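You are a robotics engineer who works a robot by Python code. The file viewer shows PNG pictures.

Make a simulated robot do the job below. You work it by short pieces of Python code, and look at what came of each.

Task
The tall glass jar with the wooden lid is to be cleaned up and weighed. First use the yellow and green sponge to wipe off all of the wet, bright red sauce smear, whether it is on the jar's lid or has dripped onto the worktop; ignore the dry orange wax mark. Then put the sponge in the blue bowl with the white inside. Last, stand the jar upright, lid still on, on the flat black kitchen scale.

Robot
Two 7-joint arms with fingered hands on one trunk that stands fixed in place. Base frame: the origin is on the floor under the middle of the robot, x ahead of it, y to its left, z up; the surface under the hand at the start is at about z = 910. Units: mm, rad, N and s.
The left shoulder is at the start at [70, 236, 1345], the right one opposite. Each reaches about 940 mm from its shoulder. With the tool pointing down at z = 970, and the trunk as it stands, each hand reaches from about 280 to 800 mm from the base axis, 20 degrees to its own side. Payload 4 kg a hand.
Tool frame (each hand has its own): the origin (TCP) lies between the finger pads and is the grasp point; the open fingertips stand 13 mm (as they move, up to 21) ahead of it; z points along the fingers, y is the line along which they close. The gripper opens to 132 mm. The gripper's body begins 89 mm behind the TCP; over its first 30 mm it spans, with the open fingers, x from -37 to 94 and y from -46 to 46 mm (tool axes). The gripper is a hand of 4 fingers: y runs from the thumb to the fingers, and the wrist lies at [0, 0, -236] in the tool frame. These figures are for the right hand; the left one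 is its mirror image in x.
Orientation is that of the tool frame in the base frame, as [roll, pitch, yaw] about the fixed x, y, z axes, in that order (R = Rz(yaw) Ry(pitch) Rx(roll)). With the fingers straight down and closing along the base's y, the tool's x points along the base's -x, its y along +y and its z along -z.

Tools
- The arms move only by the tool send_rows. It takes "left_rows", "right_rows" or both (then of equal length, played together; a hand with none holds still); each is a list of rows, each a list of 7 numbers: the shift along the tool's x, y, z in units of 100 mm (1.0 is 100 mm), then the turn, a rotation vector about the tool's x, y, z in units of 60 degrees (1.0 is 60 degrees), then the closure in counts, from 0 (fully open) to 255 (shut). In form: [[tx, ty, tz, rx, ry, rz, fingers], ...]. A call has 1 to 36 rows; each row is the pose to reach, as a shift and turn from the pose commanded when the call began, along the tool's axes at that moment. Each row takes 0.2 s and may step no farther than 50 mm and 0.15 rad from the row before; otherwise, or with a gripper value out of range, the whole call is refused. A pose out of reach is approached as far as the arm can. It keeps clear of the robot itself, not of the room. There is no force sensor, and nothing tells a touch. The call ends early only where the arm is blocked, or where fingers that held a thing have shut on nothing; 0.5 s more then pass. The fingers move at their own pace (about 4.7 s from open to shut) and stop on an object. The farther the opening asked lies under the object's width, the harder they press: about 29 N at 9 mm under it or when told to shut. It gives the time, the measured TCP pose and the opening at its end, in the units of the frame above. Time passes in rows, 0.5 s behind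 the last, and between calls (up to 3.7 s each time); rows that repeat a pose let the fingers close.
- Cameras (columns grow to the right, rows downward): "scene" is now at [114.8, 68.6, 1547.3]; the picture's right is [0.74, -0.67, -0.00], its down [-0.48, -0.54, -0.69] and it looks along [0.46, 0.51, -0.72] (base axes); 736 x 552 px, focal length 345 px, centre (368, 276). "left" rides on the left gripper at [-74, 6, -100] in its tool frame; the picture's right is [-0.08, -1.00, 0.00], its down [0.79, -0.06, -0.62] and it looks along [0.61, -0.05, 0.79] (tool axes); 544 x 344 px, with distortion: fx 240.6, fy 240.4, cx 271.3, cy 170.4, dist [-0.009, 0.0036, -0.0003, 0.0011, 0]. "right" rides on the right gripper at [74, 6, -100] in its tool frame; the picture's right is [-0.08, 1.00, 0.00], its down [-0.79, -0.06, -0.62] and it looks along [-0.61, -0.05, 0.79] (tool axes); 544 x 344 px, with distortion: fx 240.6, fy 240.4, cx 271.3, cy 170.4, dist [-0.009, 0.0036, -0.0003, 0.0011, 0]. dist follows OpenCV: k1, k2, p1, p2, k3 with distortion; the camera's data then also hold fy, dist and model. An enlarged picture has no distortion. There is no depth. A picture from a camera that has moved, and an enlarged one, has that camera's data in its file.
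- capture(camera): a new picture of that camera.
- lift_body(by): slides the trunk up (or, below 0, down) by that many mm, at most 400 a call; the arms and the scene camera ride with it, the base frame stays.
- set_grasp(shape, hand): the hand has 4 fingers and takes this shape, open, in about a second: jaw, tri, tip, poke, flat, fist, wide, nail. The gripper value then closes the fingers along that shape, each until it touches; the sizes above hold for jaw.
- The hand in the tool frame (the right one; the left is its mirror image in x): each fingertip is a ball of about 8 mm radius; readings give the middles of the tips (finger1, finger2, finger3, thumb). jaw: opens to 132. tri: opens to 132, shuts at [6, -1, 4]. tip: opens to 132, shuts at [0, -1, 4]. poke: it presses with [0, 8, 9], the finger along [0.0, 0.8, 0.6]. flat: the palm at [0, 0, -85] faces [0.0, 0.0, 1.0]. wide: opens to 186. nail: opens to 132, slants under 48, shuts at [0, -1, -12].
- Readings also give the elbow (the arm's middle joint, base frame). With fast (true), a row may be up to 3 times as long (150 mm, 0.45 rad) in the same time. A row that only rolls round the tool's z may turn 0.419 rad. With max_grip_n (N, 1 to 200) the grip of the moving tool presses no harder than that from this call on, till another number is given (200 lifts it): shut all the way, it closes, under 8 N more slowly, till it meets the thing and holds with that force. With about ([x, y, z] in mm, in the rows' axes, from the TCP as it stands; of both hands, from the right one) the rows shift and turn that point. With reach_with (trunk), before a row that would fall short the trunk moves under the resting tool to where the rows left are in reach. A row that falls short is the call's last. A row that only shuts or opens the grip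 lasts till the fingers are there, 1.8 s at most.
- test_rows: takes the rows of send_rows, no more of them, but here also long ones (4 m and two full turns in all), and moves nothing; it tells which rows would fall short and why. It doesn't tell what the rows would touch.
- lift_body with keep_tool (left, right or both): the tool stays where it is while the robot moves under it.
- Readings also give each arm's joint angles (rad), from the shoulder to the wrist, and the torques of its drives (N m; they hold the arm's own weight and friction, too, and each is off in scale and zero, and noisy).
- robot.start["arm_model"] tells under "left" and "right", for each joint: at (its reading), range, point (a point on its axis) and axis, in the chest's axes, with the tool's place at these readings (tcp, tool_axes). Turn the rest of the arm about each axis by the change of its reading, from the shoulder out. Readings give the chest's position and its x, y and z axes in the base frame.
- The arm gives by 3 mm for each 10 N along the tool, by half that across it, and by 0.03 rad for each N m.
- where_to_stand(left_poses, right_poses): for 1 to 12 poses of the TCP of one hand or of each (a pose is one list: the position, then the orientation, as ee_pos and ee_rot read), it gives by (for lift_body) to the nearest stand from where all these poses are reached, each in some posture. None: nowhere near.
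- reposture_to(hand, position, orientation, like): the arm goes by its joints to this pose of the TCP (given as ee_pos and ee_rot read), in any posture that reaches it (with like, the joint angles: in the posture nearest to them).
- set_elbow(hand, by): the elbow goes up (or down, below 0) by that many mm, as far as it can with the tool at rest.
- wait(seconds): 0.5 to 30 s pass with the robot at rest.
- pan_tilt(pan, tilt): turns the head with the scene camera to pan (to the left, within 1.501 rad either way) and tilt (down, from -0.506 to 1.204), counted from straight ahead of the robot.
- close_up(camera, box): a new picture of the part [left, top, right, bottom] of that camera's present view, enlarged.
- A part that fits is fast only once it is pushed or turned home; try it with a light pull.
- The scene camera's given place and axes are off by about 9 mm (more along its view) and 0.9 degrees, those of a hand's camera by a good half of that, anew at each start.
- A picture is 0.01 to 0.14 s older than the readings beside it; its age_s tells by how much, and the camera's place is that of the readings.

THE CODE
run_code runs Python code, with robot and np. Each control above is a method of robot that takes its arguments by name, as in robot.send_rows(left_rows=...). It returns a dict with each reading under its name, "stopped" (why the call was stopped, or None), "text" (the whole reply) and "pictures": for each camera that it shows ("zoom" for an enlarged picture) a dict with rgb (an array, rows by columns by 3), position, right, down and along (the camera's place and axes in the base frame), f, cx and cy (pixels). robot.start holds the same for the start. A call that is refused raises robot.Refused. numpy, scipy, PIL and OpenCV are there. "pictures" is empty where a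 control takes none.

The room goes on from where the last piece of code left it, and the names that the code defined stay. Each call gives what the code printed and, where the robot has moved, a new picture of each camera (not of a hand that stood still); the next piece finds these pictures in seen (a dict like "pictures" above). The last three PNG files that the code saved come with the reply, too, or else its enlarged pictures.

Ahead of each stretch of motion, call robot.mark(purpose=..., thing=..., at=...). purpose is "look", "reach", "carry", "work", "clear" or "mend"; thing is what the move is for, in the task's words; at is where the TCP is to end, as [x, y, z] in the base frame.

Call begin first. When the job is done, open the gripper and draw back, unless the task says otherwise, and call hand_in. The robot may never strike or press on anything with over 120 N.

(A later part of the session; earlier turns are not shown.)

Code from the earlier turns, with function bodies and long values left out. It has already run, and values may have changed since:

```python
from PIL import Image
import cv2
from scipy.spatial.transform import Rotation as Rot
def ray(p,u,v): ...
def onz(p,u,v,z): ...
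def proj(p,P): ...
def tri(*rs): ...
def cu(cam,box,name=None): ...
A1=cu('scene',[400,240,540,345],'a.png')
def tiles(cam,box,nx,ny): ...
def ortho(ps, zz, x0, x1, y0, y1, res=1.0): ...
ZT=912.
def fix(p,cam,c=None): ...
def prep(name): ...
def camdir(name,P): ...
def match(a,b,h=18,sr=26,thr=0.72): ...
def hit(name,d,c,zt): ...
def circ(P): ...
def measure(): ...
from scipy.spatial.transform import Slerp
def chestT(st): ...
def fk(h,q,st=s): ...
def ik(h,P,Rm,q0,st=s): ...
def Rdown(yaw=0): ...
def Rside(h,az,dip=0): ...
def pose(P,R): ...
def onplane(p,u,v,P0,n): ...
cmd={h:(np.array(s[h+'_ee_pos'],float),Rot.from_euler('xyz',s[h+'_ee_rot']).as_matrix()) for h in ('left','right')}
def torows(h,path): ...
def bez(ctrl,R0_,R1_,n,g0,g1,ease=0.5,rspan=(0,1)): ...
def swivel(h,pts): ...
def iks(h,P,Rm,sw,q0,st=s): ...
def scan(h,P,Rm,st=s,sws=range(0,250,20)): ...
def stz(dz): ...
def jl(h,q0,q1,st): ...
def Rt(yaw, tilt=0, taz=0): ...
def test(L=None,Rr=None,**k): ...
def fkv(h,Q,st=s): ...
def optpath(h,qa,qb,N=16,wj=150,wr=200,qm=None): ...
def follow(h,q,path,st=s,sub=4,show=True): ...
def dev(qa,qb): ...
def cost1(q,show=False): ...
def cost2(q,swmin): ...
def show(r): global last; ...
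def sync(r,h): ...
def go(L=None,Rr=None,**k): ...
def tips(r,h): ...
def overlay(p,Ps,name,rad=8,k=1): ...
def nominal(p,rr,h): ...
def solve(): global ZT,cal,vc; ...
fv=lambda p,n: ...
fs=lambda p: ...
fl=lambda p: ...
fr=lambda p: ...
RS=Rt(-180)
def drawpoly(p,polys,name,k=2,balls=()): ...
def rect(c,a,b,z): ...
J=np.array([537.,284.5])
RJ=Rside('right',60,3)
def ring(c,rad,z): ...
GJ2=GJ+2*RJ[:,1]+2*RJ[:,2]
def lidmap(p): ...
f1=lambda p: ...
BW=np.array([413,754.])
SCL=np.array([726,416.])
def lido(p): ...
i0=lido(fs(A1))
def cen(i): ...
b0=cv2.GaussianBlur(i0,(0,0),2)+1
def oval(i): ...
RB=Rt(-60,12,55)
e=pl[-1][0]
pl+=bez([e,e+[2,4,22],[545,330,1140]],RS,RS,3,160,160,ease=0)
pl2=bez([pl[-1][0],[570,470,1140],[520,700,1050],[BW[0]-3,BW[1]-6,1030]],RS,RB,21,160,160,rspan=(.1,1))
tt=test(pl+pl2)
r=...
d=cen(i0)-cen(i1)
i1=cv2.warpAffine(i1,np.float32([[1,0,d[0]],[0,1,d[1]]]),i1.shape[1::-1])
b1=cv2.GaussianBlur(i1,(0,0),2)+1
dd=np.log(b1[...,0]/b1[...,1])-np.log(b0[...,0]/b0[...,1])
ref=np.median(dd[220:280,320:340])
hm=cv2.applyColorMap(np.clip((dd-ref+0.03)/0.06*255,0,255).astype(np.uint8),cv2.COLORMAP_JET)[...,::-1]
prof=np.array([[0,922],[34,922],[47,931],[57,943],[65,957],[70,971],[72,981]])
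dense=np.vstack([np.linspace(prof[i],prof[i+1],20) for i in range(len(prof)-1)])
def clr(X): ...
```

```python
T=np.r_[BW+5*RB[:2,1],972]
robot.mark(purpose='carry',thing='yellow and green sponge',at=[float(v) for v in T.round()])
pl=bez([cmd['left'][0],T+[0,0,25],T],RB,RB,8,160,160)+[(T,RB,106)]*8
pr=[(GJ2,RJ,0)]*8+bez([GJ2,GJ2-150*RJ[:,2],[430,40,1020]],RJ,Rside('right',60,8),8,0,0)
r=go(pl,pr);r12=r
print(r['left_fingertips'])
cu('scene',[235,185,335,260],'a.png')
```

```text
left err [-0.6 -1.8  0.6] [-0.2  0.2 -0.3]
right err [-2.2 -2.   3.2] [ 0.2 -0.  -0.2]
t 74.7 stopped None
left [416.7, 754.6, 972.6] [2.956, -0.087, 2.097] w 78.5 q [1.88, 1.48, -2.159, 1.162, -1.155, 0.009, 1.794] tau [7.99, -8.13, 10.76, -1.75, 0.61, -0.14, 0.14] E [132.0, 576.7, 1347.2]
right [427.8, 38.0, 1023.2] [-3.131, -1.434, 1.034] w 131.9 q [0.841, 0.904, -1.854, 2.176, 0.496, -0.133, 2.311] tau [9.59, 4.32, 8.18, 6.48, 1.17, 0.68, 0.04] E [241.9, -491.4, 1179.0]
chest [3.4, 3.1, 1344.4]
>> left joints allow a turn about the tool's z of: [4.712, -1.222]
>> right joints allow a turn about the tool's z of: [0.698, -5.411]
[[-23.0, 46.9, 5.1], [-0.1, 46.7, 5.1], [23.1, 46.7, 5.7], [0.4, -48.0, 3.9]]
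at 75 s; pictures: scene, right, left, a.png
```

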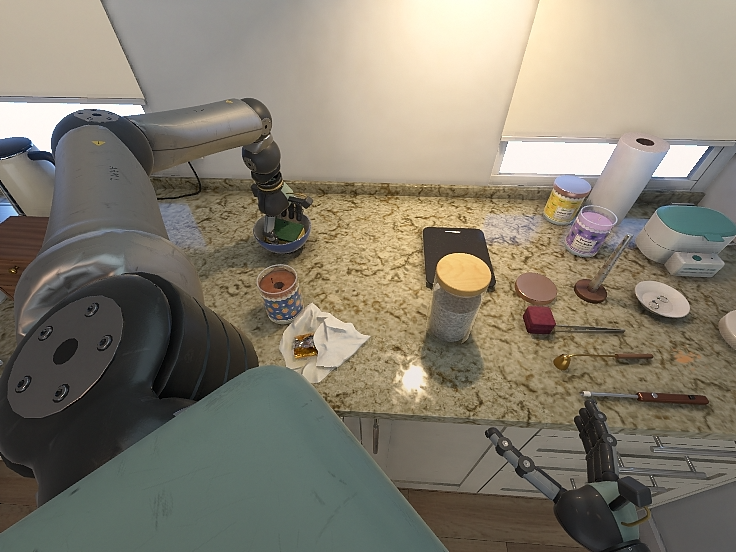

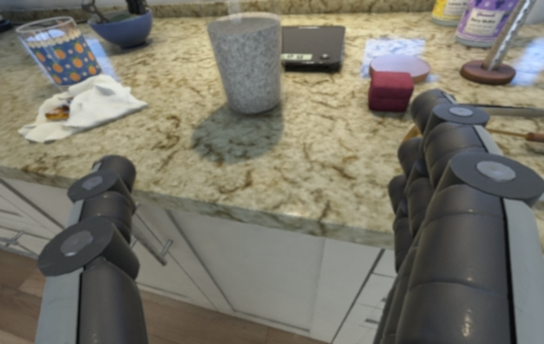

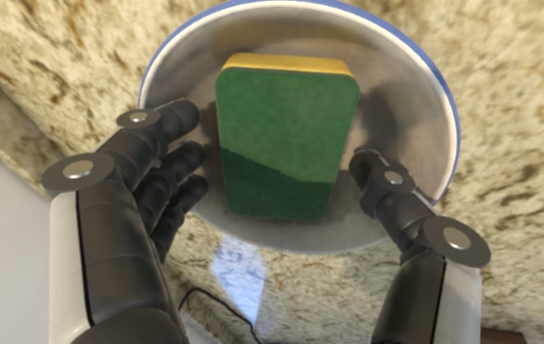

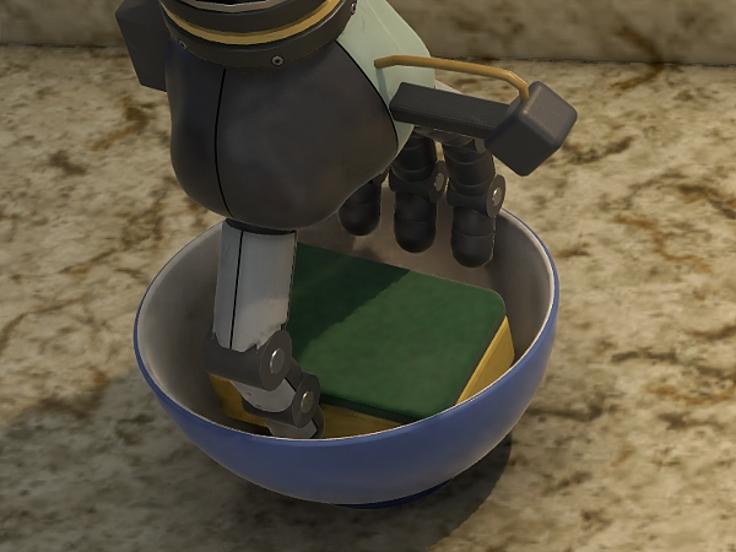

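```python
G1=cu('scene',[400,240,540,345]);drawpoly(fix(G1,'scene'),[ring(J,49,1091),ring(J,49.5,ZT)],'a.png',k=1.5)
up=[(T+[0,0,40],RB)]
ok=[]
for az in (-25,-10,5):
  RG=Rside('left',az,10);GL=np.r_[J,1015]
  end=[(GL-115*RG[:,2]+[0,25,30],Rside('left',az,15)),(GL,RG),(GL+[0,0,45],RG),([*SCL,1060],RG),([*SCL,1030],RG)]
  for n,mid in enumerate([
    [([520,760,1070],Rside('left',25,45)),([600,640,1090],Rside('left',25,15)),([500,430,1140],Rside('left',az,15))],
    [([560,700,1060],Rside('left',0,50)),([620,540,1070],Rside('left',-10,20)),([490,420,1110],Rside('left',-20,15))],
    [([540,660,1050],Rside('left',-35,55)),([560,520,1050],Rside('left',-35,25)),([470,420,1070],Rside('left',-30,15))]]):
    t_=test(up+mid+end);print(az,n,t_)
    if 'short' not in t_: ok.append(up+mid+end)
if ok: follow('left',r12['left_joint angles'],ok[-1])
```

```text
-25 0 left hand would fall short: row 3, 6, 7, 8, 9 (row 3: joint 1, 3 at its end (1 is at the shoulder); short by 32.0 mm and 0.122 rad; another posture of the arm reaches the last pose; with reach_with the robot looks for a place from which the rows are in reach)
-25 1 every row is in reach
-25 2 every row is in reach
-10 0 left hand would fall short: row 3, 5, 6, 7, 8, 9 (row 3: joint 1, 3 at its end (1 is at the shoulder); short by 32.0 mm and 0.122 rad; another posture of the arm reaches the last pose; with reach_with the robot looks for a place from which the rows are in reach)
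-10 1 every row is in reach
-10 2 every row is in reach
5 0 left hand would fall short: row 3, 4, 5, 6, 7, 8, 9 (row 3: joint 1, 3 at its end (1 is at the shoulder); short by 32.0 mm and 0.122 rad; another posture of the arm reaches the last pose; with reach_with the robot looks for a place from which the rows are in reach)
5 1 left hand would fall short: row 5 (row 5: joint 3, 4 at its end (1 is at the shoulder); short by 54.0 mm and 0.175 rad; another posture of the arm reaches the last pose; with reach_with the robot looks for a place from which the rows are in reach)
5 2 left hand would fall short: row 5 (row 5: joint 4 at its end (1 is at the shoulder); short by 33.0 mm and 0.175 rad; another posture of the arm reaches the last pose; with reach_with the robot looks for a place from which the rows are in reach)
[ 417.  756. 1012.] [ 1.96  1.48 -2.11  1.14 -1.27 -0.03  1.76] 0.0 E [ 129.  579. 1353.] W [ 389.  716. 1243.]
[ 540.  660. 1050.] [ 1.74  1.37 -1.94  0.94 -1.04  0.65  2.27] 0.0 E [ 169.  569. 1352.] W [ 429.  738. 1244.]
[ 560.  520. 1050.] [ 1.6   1.62 -2.12  1.54 -0.01  0.63  2.82] 0.0 E [  79.  583. 1330.] W [ 385.  643. 1150.]
[ 470.  420. 1070.] [ 1.56  1.92 -2.24  2.05  0.21  0.37  2.71] 0.0 E [ -25.  570. 1328.] W [ 272.  534. 1131.]
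[ 425.  329. 1065.] [ 1.33  1.68 -2.57  2.47  0.96 -0.25  2.36] 0.1 E [  41.  582. 1326.] W [ 201.  369. 1126.]
[ 537.  284. 1015.] [ 1.21  1.14 -2.43  2.11  1.24 -0.48  2.51] 0.0 E [ 214.  542. 1266.] W [ 308.  325. 1056.]
[ 537.  284. 1060.] [ 1.32  1.25 -2.43  2.24  1.13 -0.5   2.48] 0.0 E [ 189.  558. 1291.] W [ 308.  325. 1101.]
[ 726.  416. 1060.] [ 1.08  1.21 -1.7   1.57  0.44 -0.17  3.  ] 0.1 E [ 201.  549. 1272.] W [ 497.  457. 1101.]
[ 726.  416. 1030.] [ 1.03  1.16 -1.71  1.5   0.5  -0.14  3.  ] 0.0 E [ 210.  542. 1257.] W [ 497.  457. 1071.]
at 75 s; pictures: scene, a.png
```

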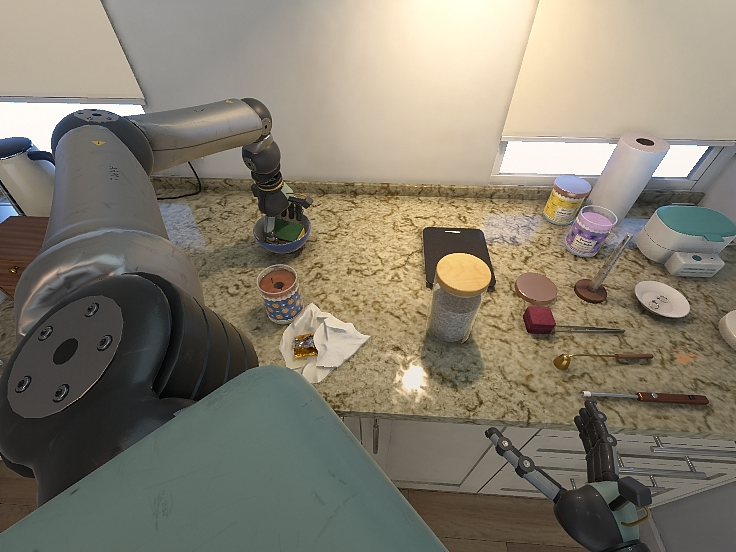

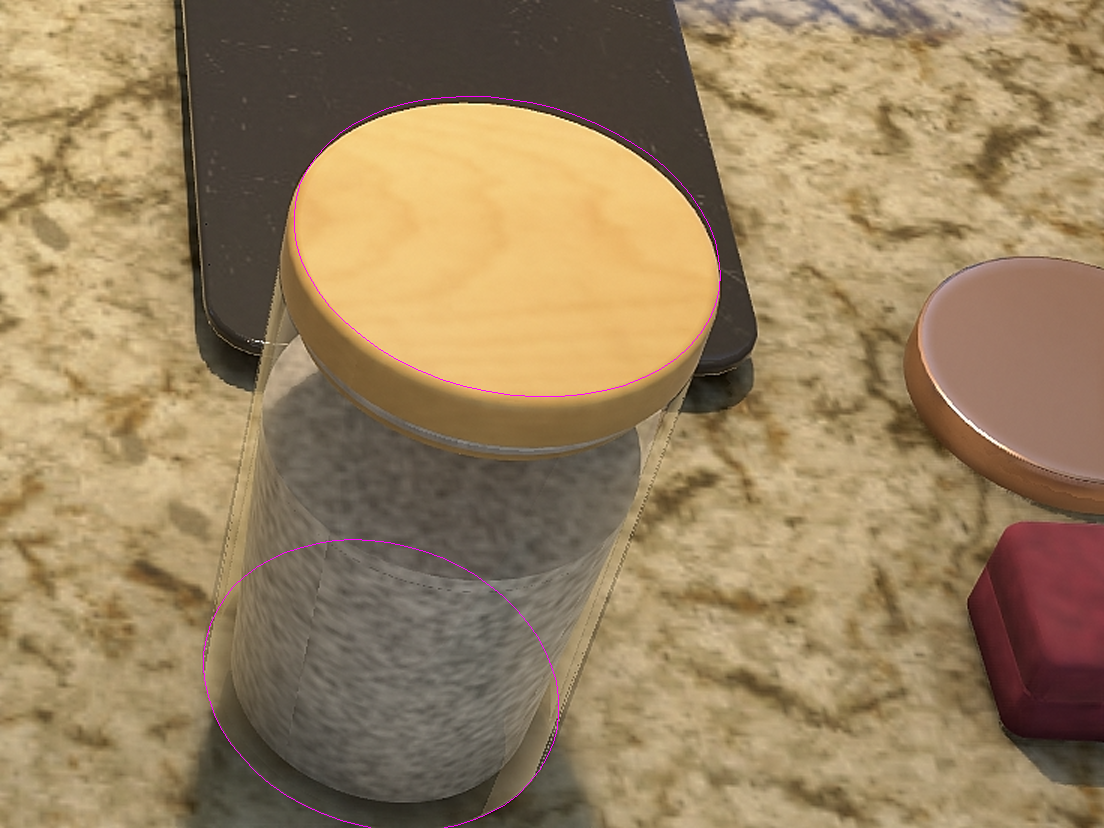

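```python
from scipy.interpolate import CubicSpline
from scipy.spatial.transform import RotationSpline
J=np.array([536.,284.5])
RG=Rside('left',-30,10);GL=np.r_[J,1012]-1*RG[:,2]
ks=[0,3,8,14,19,24]
KP=[T,T+[0,-2,48],[490,670,1065],[510,520,1070],[465,395,1060],GL-85*RG[:,2]]
KR=[RB,RB,Rside('left',-40,62),Rside('left',-38,28),Rside('left',-33,15),RG]
cs=CubicSpline(ks,np.array(KP,float),bc_type=((1,[0,0,10]),(1,[4,-5,-3])));sl=Slerp(ks,Rot.from_matrix(KR))
pl=[(cs(i) if i>3 else T+[0,-2*i/3,[0,12,29,48][i]],sl(i).as_matrix(),float(np.interp(i,[3,15],[106,0]))) for i in range(1,25)]
def cyl(X,c,rad,top): return np.hypot(max(0,np.linalg.norm(X[:2]-c)-rad),max(0,X[2]-top))
sph=[([x,74,5],9) for x in(-23,23)]+[([0,-76,4],9),([0,0,-110],52),([0,0,-181],45),([0,0,-236],45),([-74,6,-100],24)]+[([x,y,-55],12) for x in (-23,23) for y in (-60,58)]
for i,(p,R_,g) in enumerate(pl[2:]):
    print(i+3,p.round(),[round(min(cyl(p+R_@c,np.array(o),a,b)-rad for c,rad in sph)) for o,a,b in ((BW,75,981),((297,563),47,1020),(J,50,1092))])
RP=Rside('left',-15,10)
tt=test(pl+[(GL,RG),(GL+[0,0,50],RG),([*SCL,1060],RP),([*SCL,1028],RP),(np.r_[SCL,1040]-130*RP[:,2],RP)]);print(tt)
```

```text
3 [ 417.  754. 1020.] [12, 101, 329]
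4 [ 426.  746. 1035.] [28, 100, 333]
5 [ 440.  732. 1046.] [41, 93, 333]
6 [ 457.  714. 1054.] [55, 91, 331]
7 [ 474.  693. 1061.] [65, 96, 311]
8 [ 490.  670. 1065.] [69, 105, 280]
9 [ 502.  646. 1068.] [80, 113, 254]
10 [ 511.  622. 1070.] [93, 111, 227]
11 [ 516.  597. 1070.] [106, 106, 202]
12 [ 517.  572. 1071.] [113, 101, 176]
13 [ 515.  546. 1070.] [117, 98, 152]
14 [ 510.  520. 1070.] [121, 84, 128]
15 [ 502.  493. 1070.] [133, 73, 106]
16 [ 493.  467. 1069.] [149, 65, 87]
17 [ 482.  442. 1067.] [166, 59, 73]
18 [ 473.  417. 1065.] [181, 55, 64]
19 [ 465.  395. 1060.] [196, 47, 59]
20 [ 460.  375. 1053.] [210, 46, 57]
21 [ 458.  358. 1046.] [221, 45, 56]
22 [ 457.  344. 1038.] [229, 44, 56]
23 [ 459.  334. 1031.] [236, 45, 54]
24 [ 463.  327. 1027.] [240, 47, 47]
every row is in reach
at 75 s; pictures: scene
```

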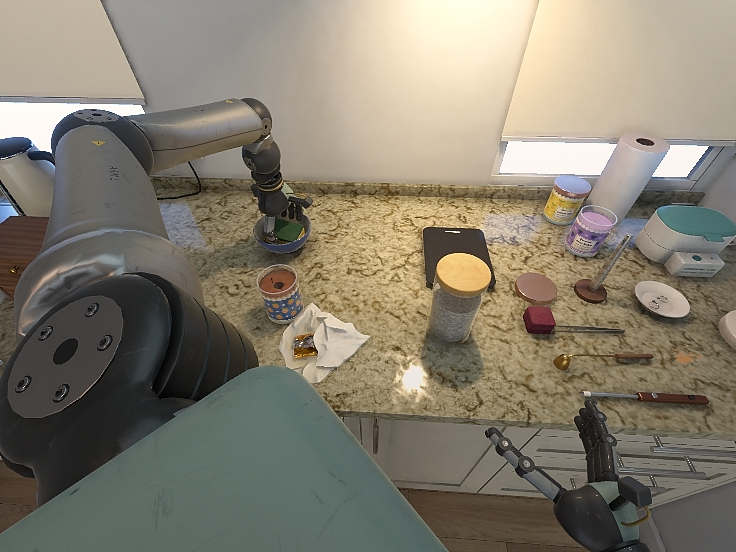

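```python
robot.mark(purpose='reach',thing='tall glass jar with the wooden lid',at=[float(v) for v in GL.round()])
r=go(pl);r13=r
L13=robot.capture(camera='left')['pictures']['left']
drawpoly(fix(L13,'left'),[ring(J,49,1091),ring(J,49.5,ZT)],'a.png')
print(L13['position']-(cmd['left'][0]+cmd['left'][1]@[-74,6,-100]))
```

```text
left err [-0.6  0.2  1.5] [ 0.2  0.3 -0.1]
t 80.5 stopped None
left [462.1, 327.0, 1028.4] [3.14, 1.39, 2.615] w 131.6 q [1.487, 1.628, -2.58, 2.131, 0.721, 0.178, 2.599] tau [3.16, -0.41, 8.81, 2.76, 1.95, 0.35, 0.15] E [61.9, 584.0, 1319.0]
right [427.0, 37.6, 1021.0] [-3.128, -1.436, 1.031] w 131.9 q [0.841, 0.902, -1.854, 2.173, 0.496, -0.131, 2.313] tau [9.71, 3.87, 8.13, 6.09, 1.23, 0.61, -0.01] E [241.9, -491.4, 1179.0]
chest [3.7, 1.3, 1345.1]
>> left joints allow a turn about the tool's z of: [5.585, -0.349]
[-0.3 -0.5  2.5]
at 81 s; pictures: scene, left, a.png
```

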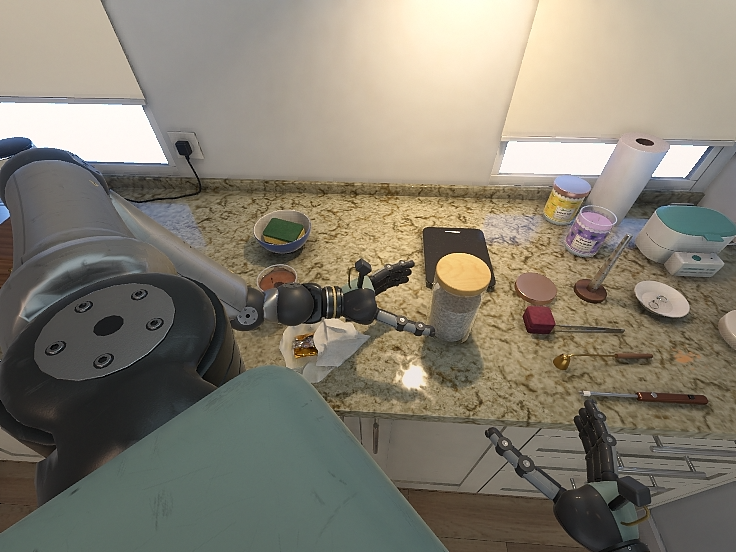

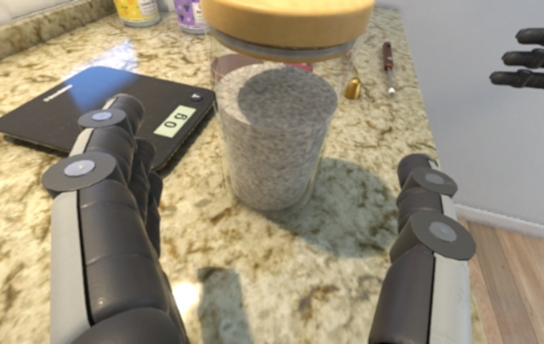

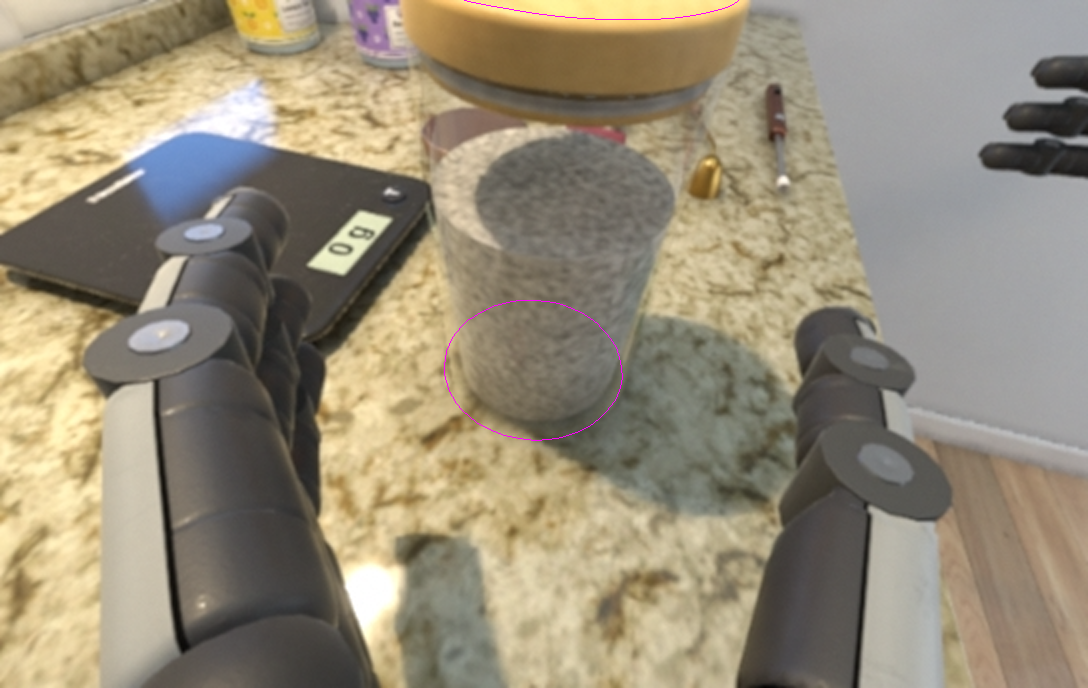

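```python
GL=np.r_[J,1012]+0.5*RG[:,1]
robot.mark(purpose='reach',thing='tall glass jar with the wooden lid',at=[float(v) for v in GL.round()])
pl=bez([cmd['left'][0],GL],RG,RG,7,0,15)+[(GL,RG,110)]*2
r=go(pl,max_grip_n=35);r14=r
print(r['left_fingertips'])
G2=cu('right',[170,0,350,130]);drawpoly(fix(G2,'right'),[ring(J,49.5,ZT)],'a.png')
G3=cu('scene',[370,220,530,350]);drawpoly(fix(G3,'scene'),[ring(J,49,1091),ring(J,49.5,ZT)],'b.png',k=1.3)
```

```text
left err [ 1.8 -1.3 -0.3] [-0.1  0.  -0.1]
t 84.2 stopped None
left [538.0, 283.6, 1011.7] [-3.13, 1.397, 2.627] w 90.0 q [1.15, 1.36, -2.187, 2.0, 0.771, 0.007, 2.686] tau [8.07, 6.24, 8.53, 2.27, 2.12, 0.01, 0.1] E [151.3, 570.0, 1293.6]
right [427.0, 37.4, 1021.1] [-3.128, -1.436, 1.031] w 131.9 q [0.841, 0.904, -1.854, 2.176, 0.496, -0.133, 2.311] tau [9.23, 3.68, 7.94, 6.55, 1.31, 0.58, -0.07] E [240.9, -490.1, 1178.7]
chest [4.2, 0.9, 1344.6]
>> left joints allow a turn about the tool's z of: [5.585, -0.349]
[[-23.1, 50.3, 6.4], [0.0, 51.8, 5.1], [24.0, 53.5, 4.7], [0.3, -57.8, 3.3]]
at 84 s; pictures: scene, left, a.png, b.png
```

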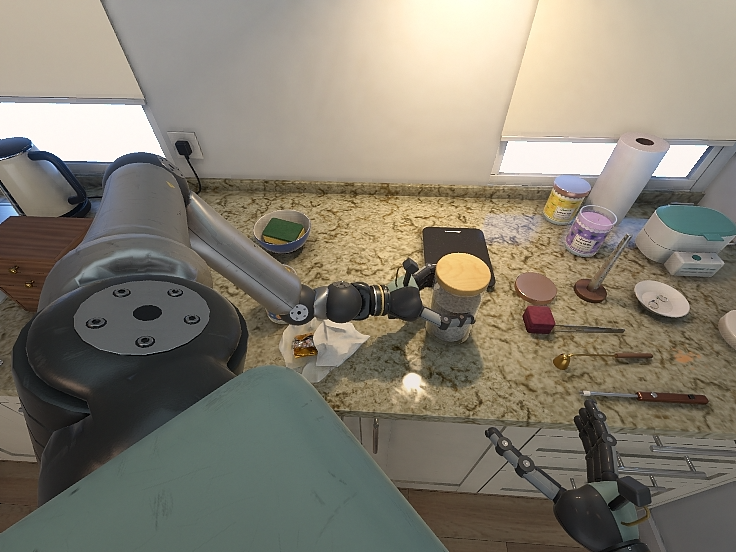

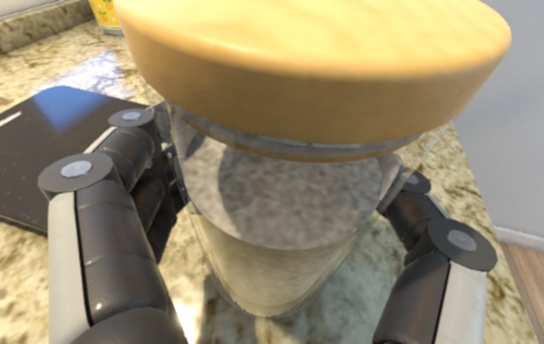

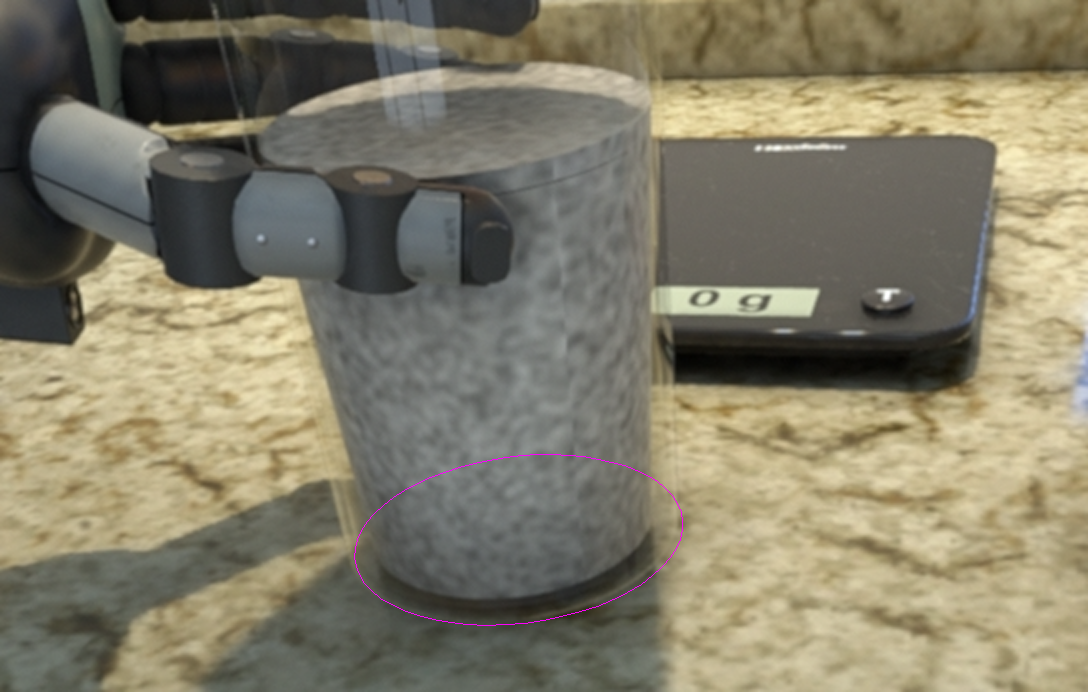

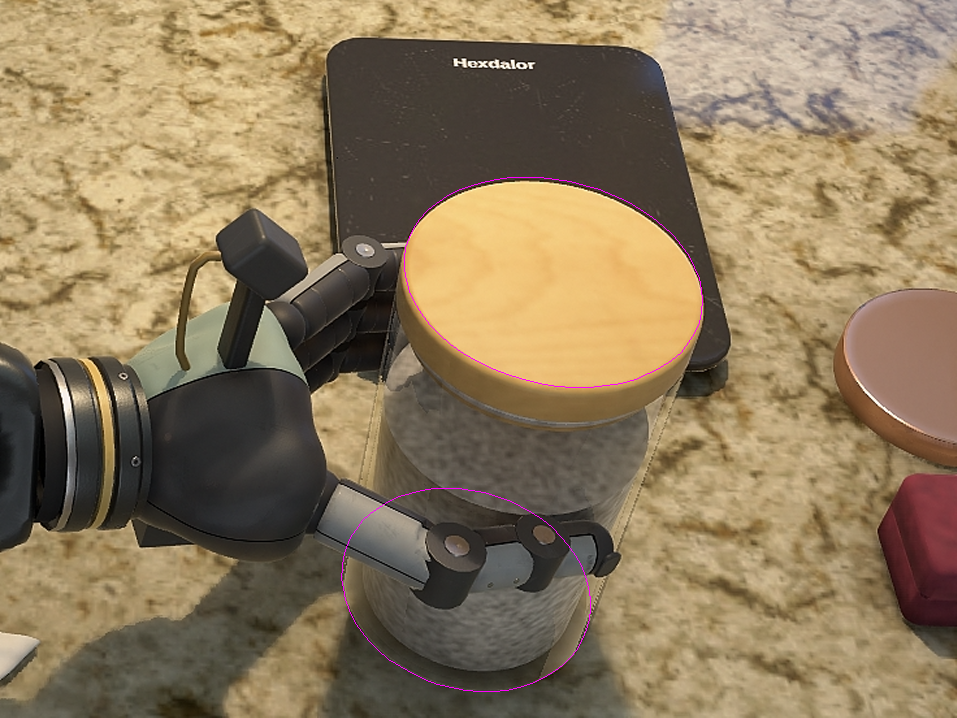

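```python
L14=seen['left']
robot.mark(purpose='carry',thing='tall glass jar with the wooden lid',at=[726,416,1030])
pl=bez([GL,GL+[0,0,35],GL+[18,12,50]],RG,RG,6,110,110,ease=.8)
r=go(pl);r15=r
print(r['left_fingertips'])
dP=np.array(r['left_ee_pos'])-r14['left_ee_pos'];print(dP)
G2=cu('right',[170,0,350,130]);drawpoly(fix(G2,'right'),[ring(J,49.5,ZT)+dP],'a.png')
G3=cu('scene',[370,200,550,350]);drawpoly(fix(G3,'scene'),[ring(J,49,1091)+dP,ring(J,49.5,ZT)+dP],'b.png',k=1.3)
```

```text
left err [-0.1 -0.3  2.1] [-0.2 -0.  -0. ]
t 86.4 stopped None
left [554.1, 296.6, 1064.1] [-3.126, 1.398, 2.633] w 89.7 q [1.145, 1.484, -1.99, 2.079, 0.572, 0.01, 2.728] tau [12.13, 5.7, 16.0, 4.63, 4.92, 1.28, 0.11] E [118.0, 580.4, 1308.5]
right [427.2, 37.3, 1022.2] [-3.127, -1.431, 1.027] w 131.9 q [0.84, 0.904, -1.854, 2.176, 0.497, -0.133, 2.307] tau [9.04, 4.28, 7.92, 6.13, 1.26, 0.65, -0.02] E [239.9, -487.8, 1179.0]
chest [4.0, 1.4, 1346.0]
>> left joints allow a turn about the tool's z of: [5.76, -0.175]
[[-23.1, 50.3, 6.4], [0.0, 51.8, 5.1], [24.0, 53.5, 4.7], [0.0, -56.8, 4.3]]
[16.1 13.  52.4]
at 86 s; pictures: scene, left, a.png, b.png
```

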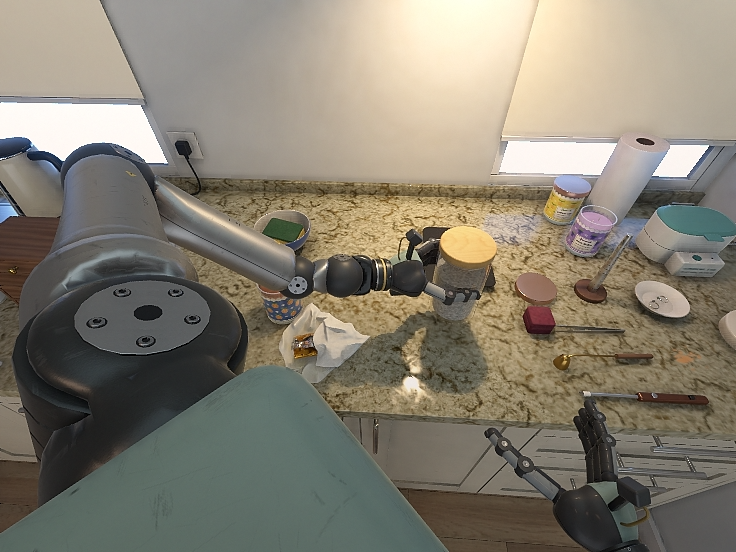

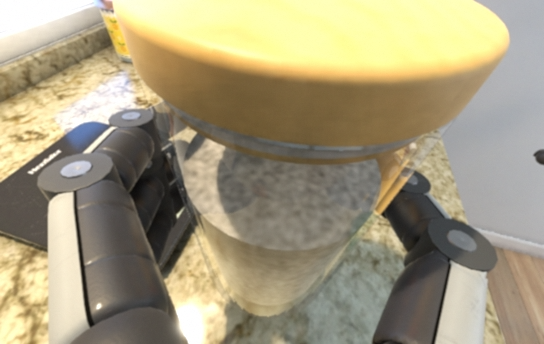

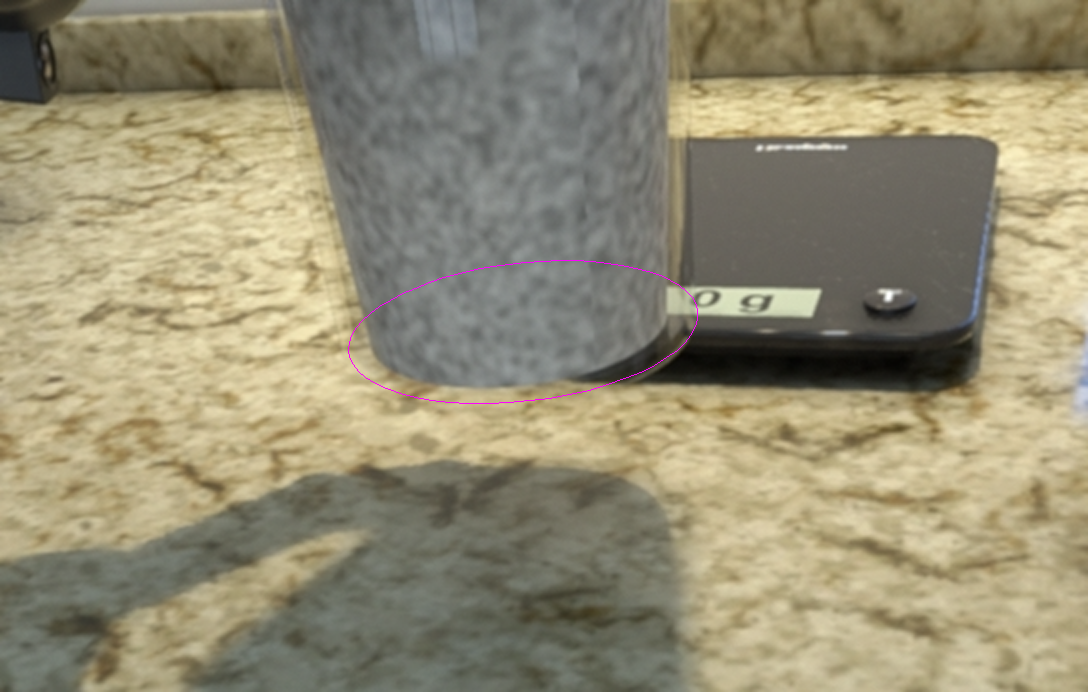

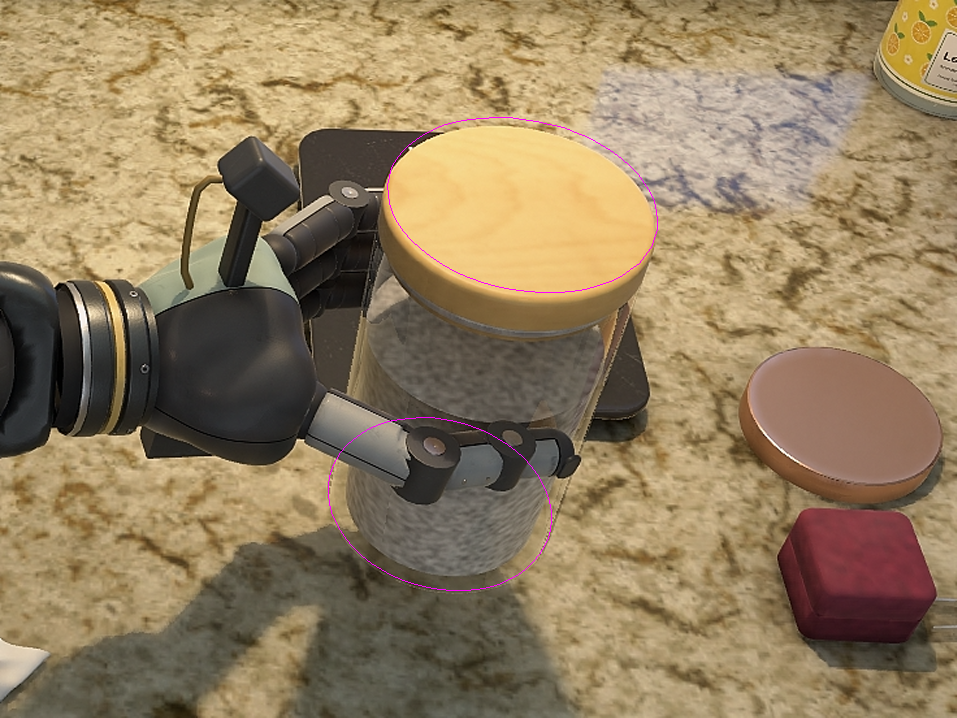

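```python
PS=np.r_[SCL,1029.5];RP=Rside('left',-18,10)
pl=bez([cmd['left'][0],[*(SCL-[15,10]),1072],[*SCL,1068],[*SCL,1040]],RG,RP,13,110,110,ease=.7,rspan=(0,.85))+[(PS+[0,0,dz],RP,110) for dz in (6.5,3.5,1.5,0)]
tt=test(pl+[(PS-140*RP[:,2]+[0,0,10],RP)]);print(tt)
if 'short' not in tt and 'REFUSED' not in tt:
    robot.mark(purpose='carry',thing='tall glass jar with the wooden lid',at=PS.tolist())
    r=go(pl);r16=r
    G2=cu('right',[250,0,370,85],'a.png')
    G3=cu('scene',[390,150,550,300],'b.png')
```

```text
every row is in reach
left err [ 1.1 -1.5  1.5] [-0.1 -0.1  0. ]
t 90.0 stopped None
left [727.1, 414.5, 1031.0] [-3.134, 1.399, 2.835] w 89.6 q [1.037, 1.182, -1.702, 1.44, 0.469, 0.061, 3.012] tau [18.93, 7.62, 16.93, 0.75, 4.48, 0.29, 0.22] E [206.2, 542.2, 1260.8]
right [427.1, 37.3, 1022.2] [-3.128, -1.431, 1.029] w 131.9 q [0.84, 0.906, -1.854, 2.18, 0.497, -0.133, 2.306] tau [9.23, 3.81, 7.88, 5.9, 1.27, 0.65, -0.01] E [239.2, -488.7, 1177.4]
chest [5.7, 3.0, 1344.3]
>> left joints allow a turn about the tool's z of: [6.283, 0.0]
at 90 s; pictures: scene, left, a.png, b.png
```

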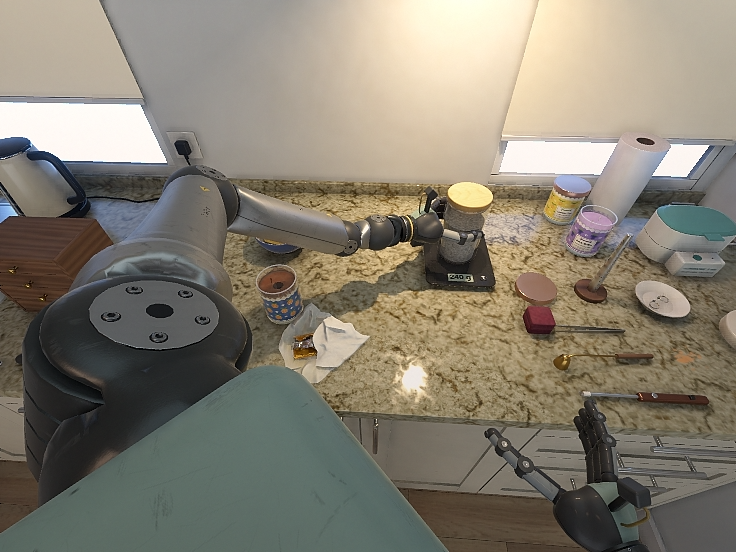

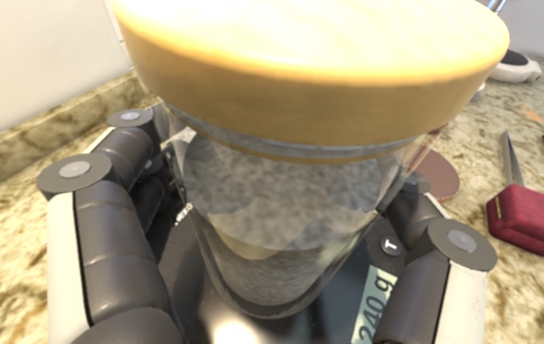

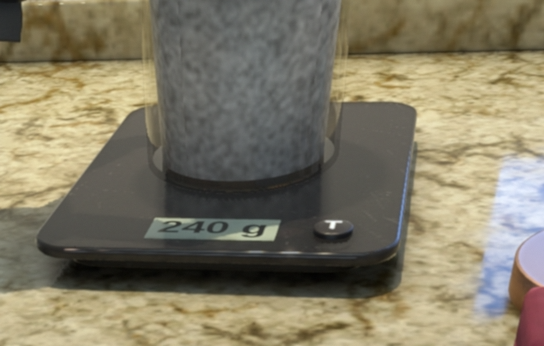

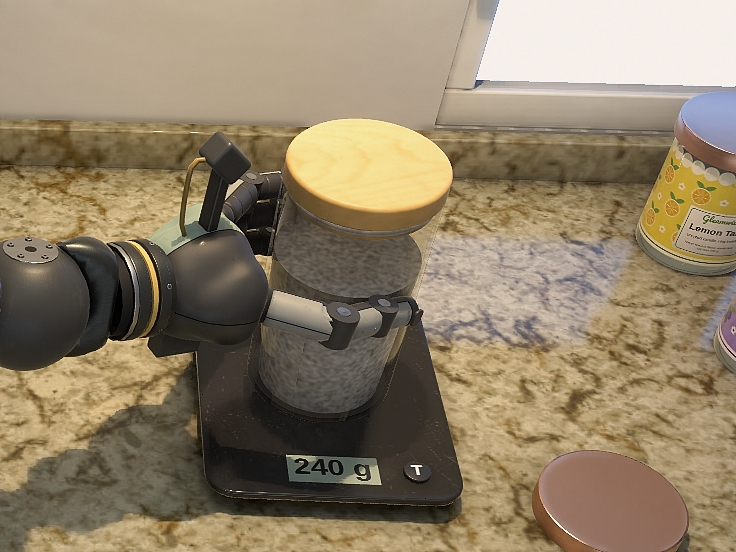

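```python
P1=PS-[0,0,1];PE=P1-170*RP[:,2]+[0,0,30]
robot.mark(purpose='clear',thing='tall glass jar with the wooden lid',at=[float(v) for v in PE.round()])
pl=[(P1,RP,110),(P1,RP,0),(P1,RP,0)]+bez([P1,P1-100*RP[:,2],PE],RP,RP,9,0,0,ease=.8)
tt=test(pl);print(tt)
if 'short' not in tt and 'REFUSED' not in tt:
    r=go(pl);r17=r
    G3=cu('scene',[385,170,555,298],'a.png')
    G2=cu('right',[0,0,440,200],'b.png')
    G4=cu('scene',[230,190,550,430],'c.png')
```

```text
every row is in reach
left err [ 0.8  0.3 -0. ] [-0.1  0.  -0.2]
t 94.4 stopped None
left [567.6, 468.0, 1088.0] [-3.131, 1.396, 2.835] w 132.1 q [0.918, 1.66, -1.693, 1.881, 0.562, 0.129, 2.951] tau [5.2, 9.93, 11.08, 0.03, 2.26, 0.16, 0.1] E [68.9, 581.6, 1341.5]
right [427.0, 37.1, 1022.2] [-3.127, -1.436, 1.03] w 131.9 q [0.841, 0.904, -1.852, 2.176, 0.496, -0.133, 2.311] tau [9.29, 4.1, 7.95, 6.53, 1.29, 0.6, -0.07] E [242.1, -490.8, 1179.6]
chest [2.6, 2.1, 1343.8]
>> left joints allow a turn about the tool's z of: [5.934, 0.0]
at 94 s; pictures: scene, left, a.png, b.png, c.png
```

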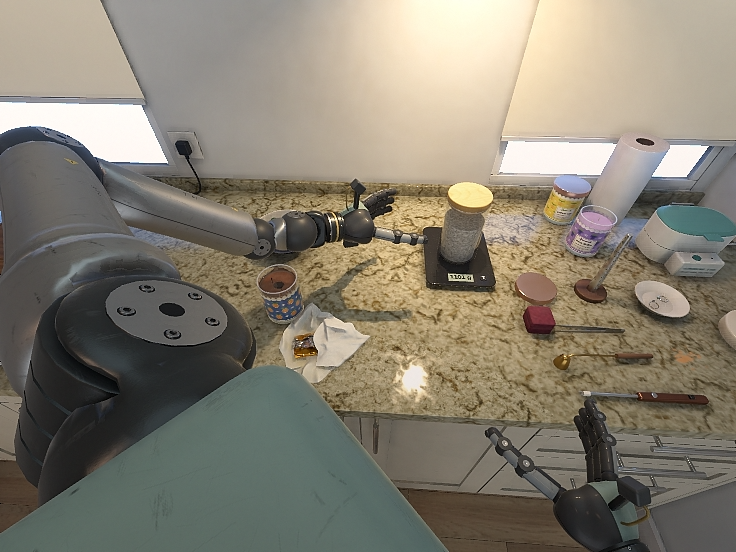

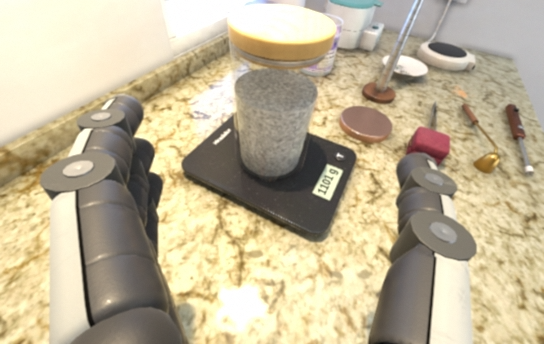

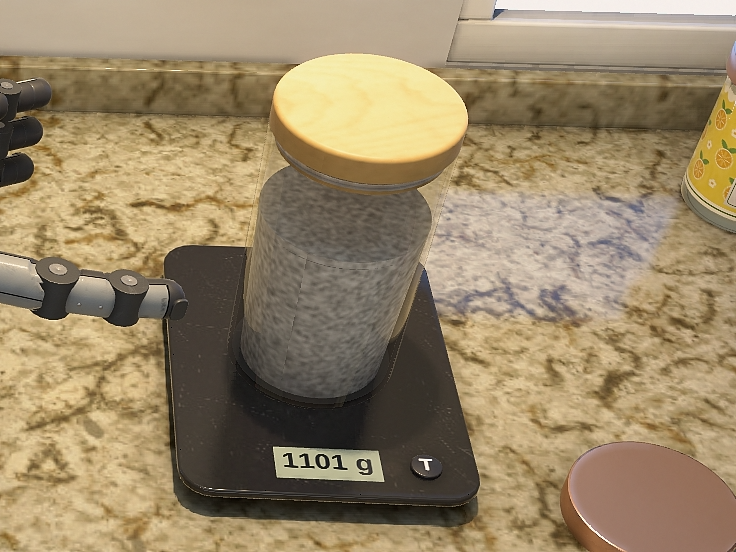

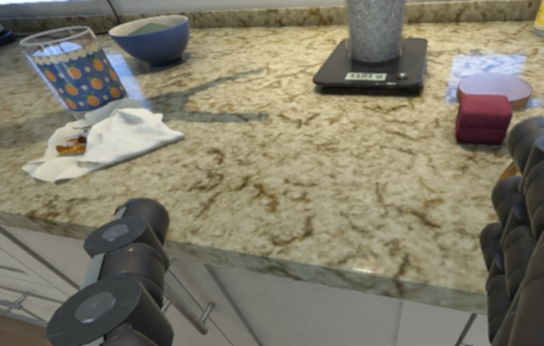

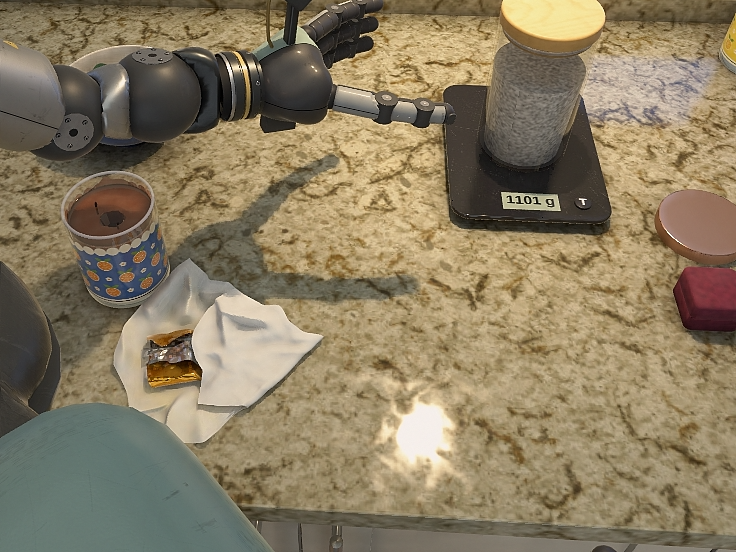

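Request:
hand_in()

```text
Handed in.
```

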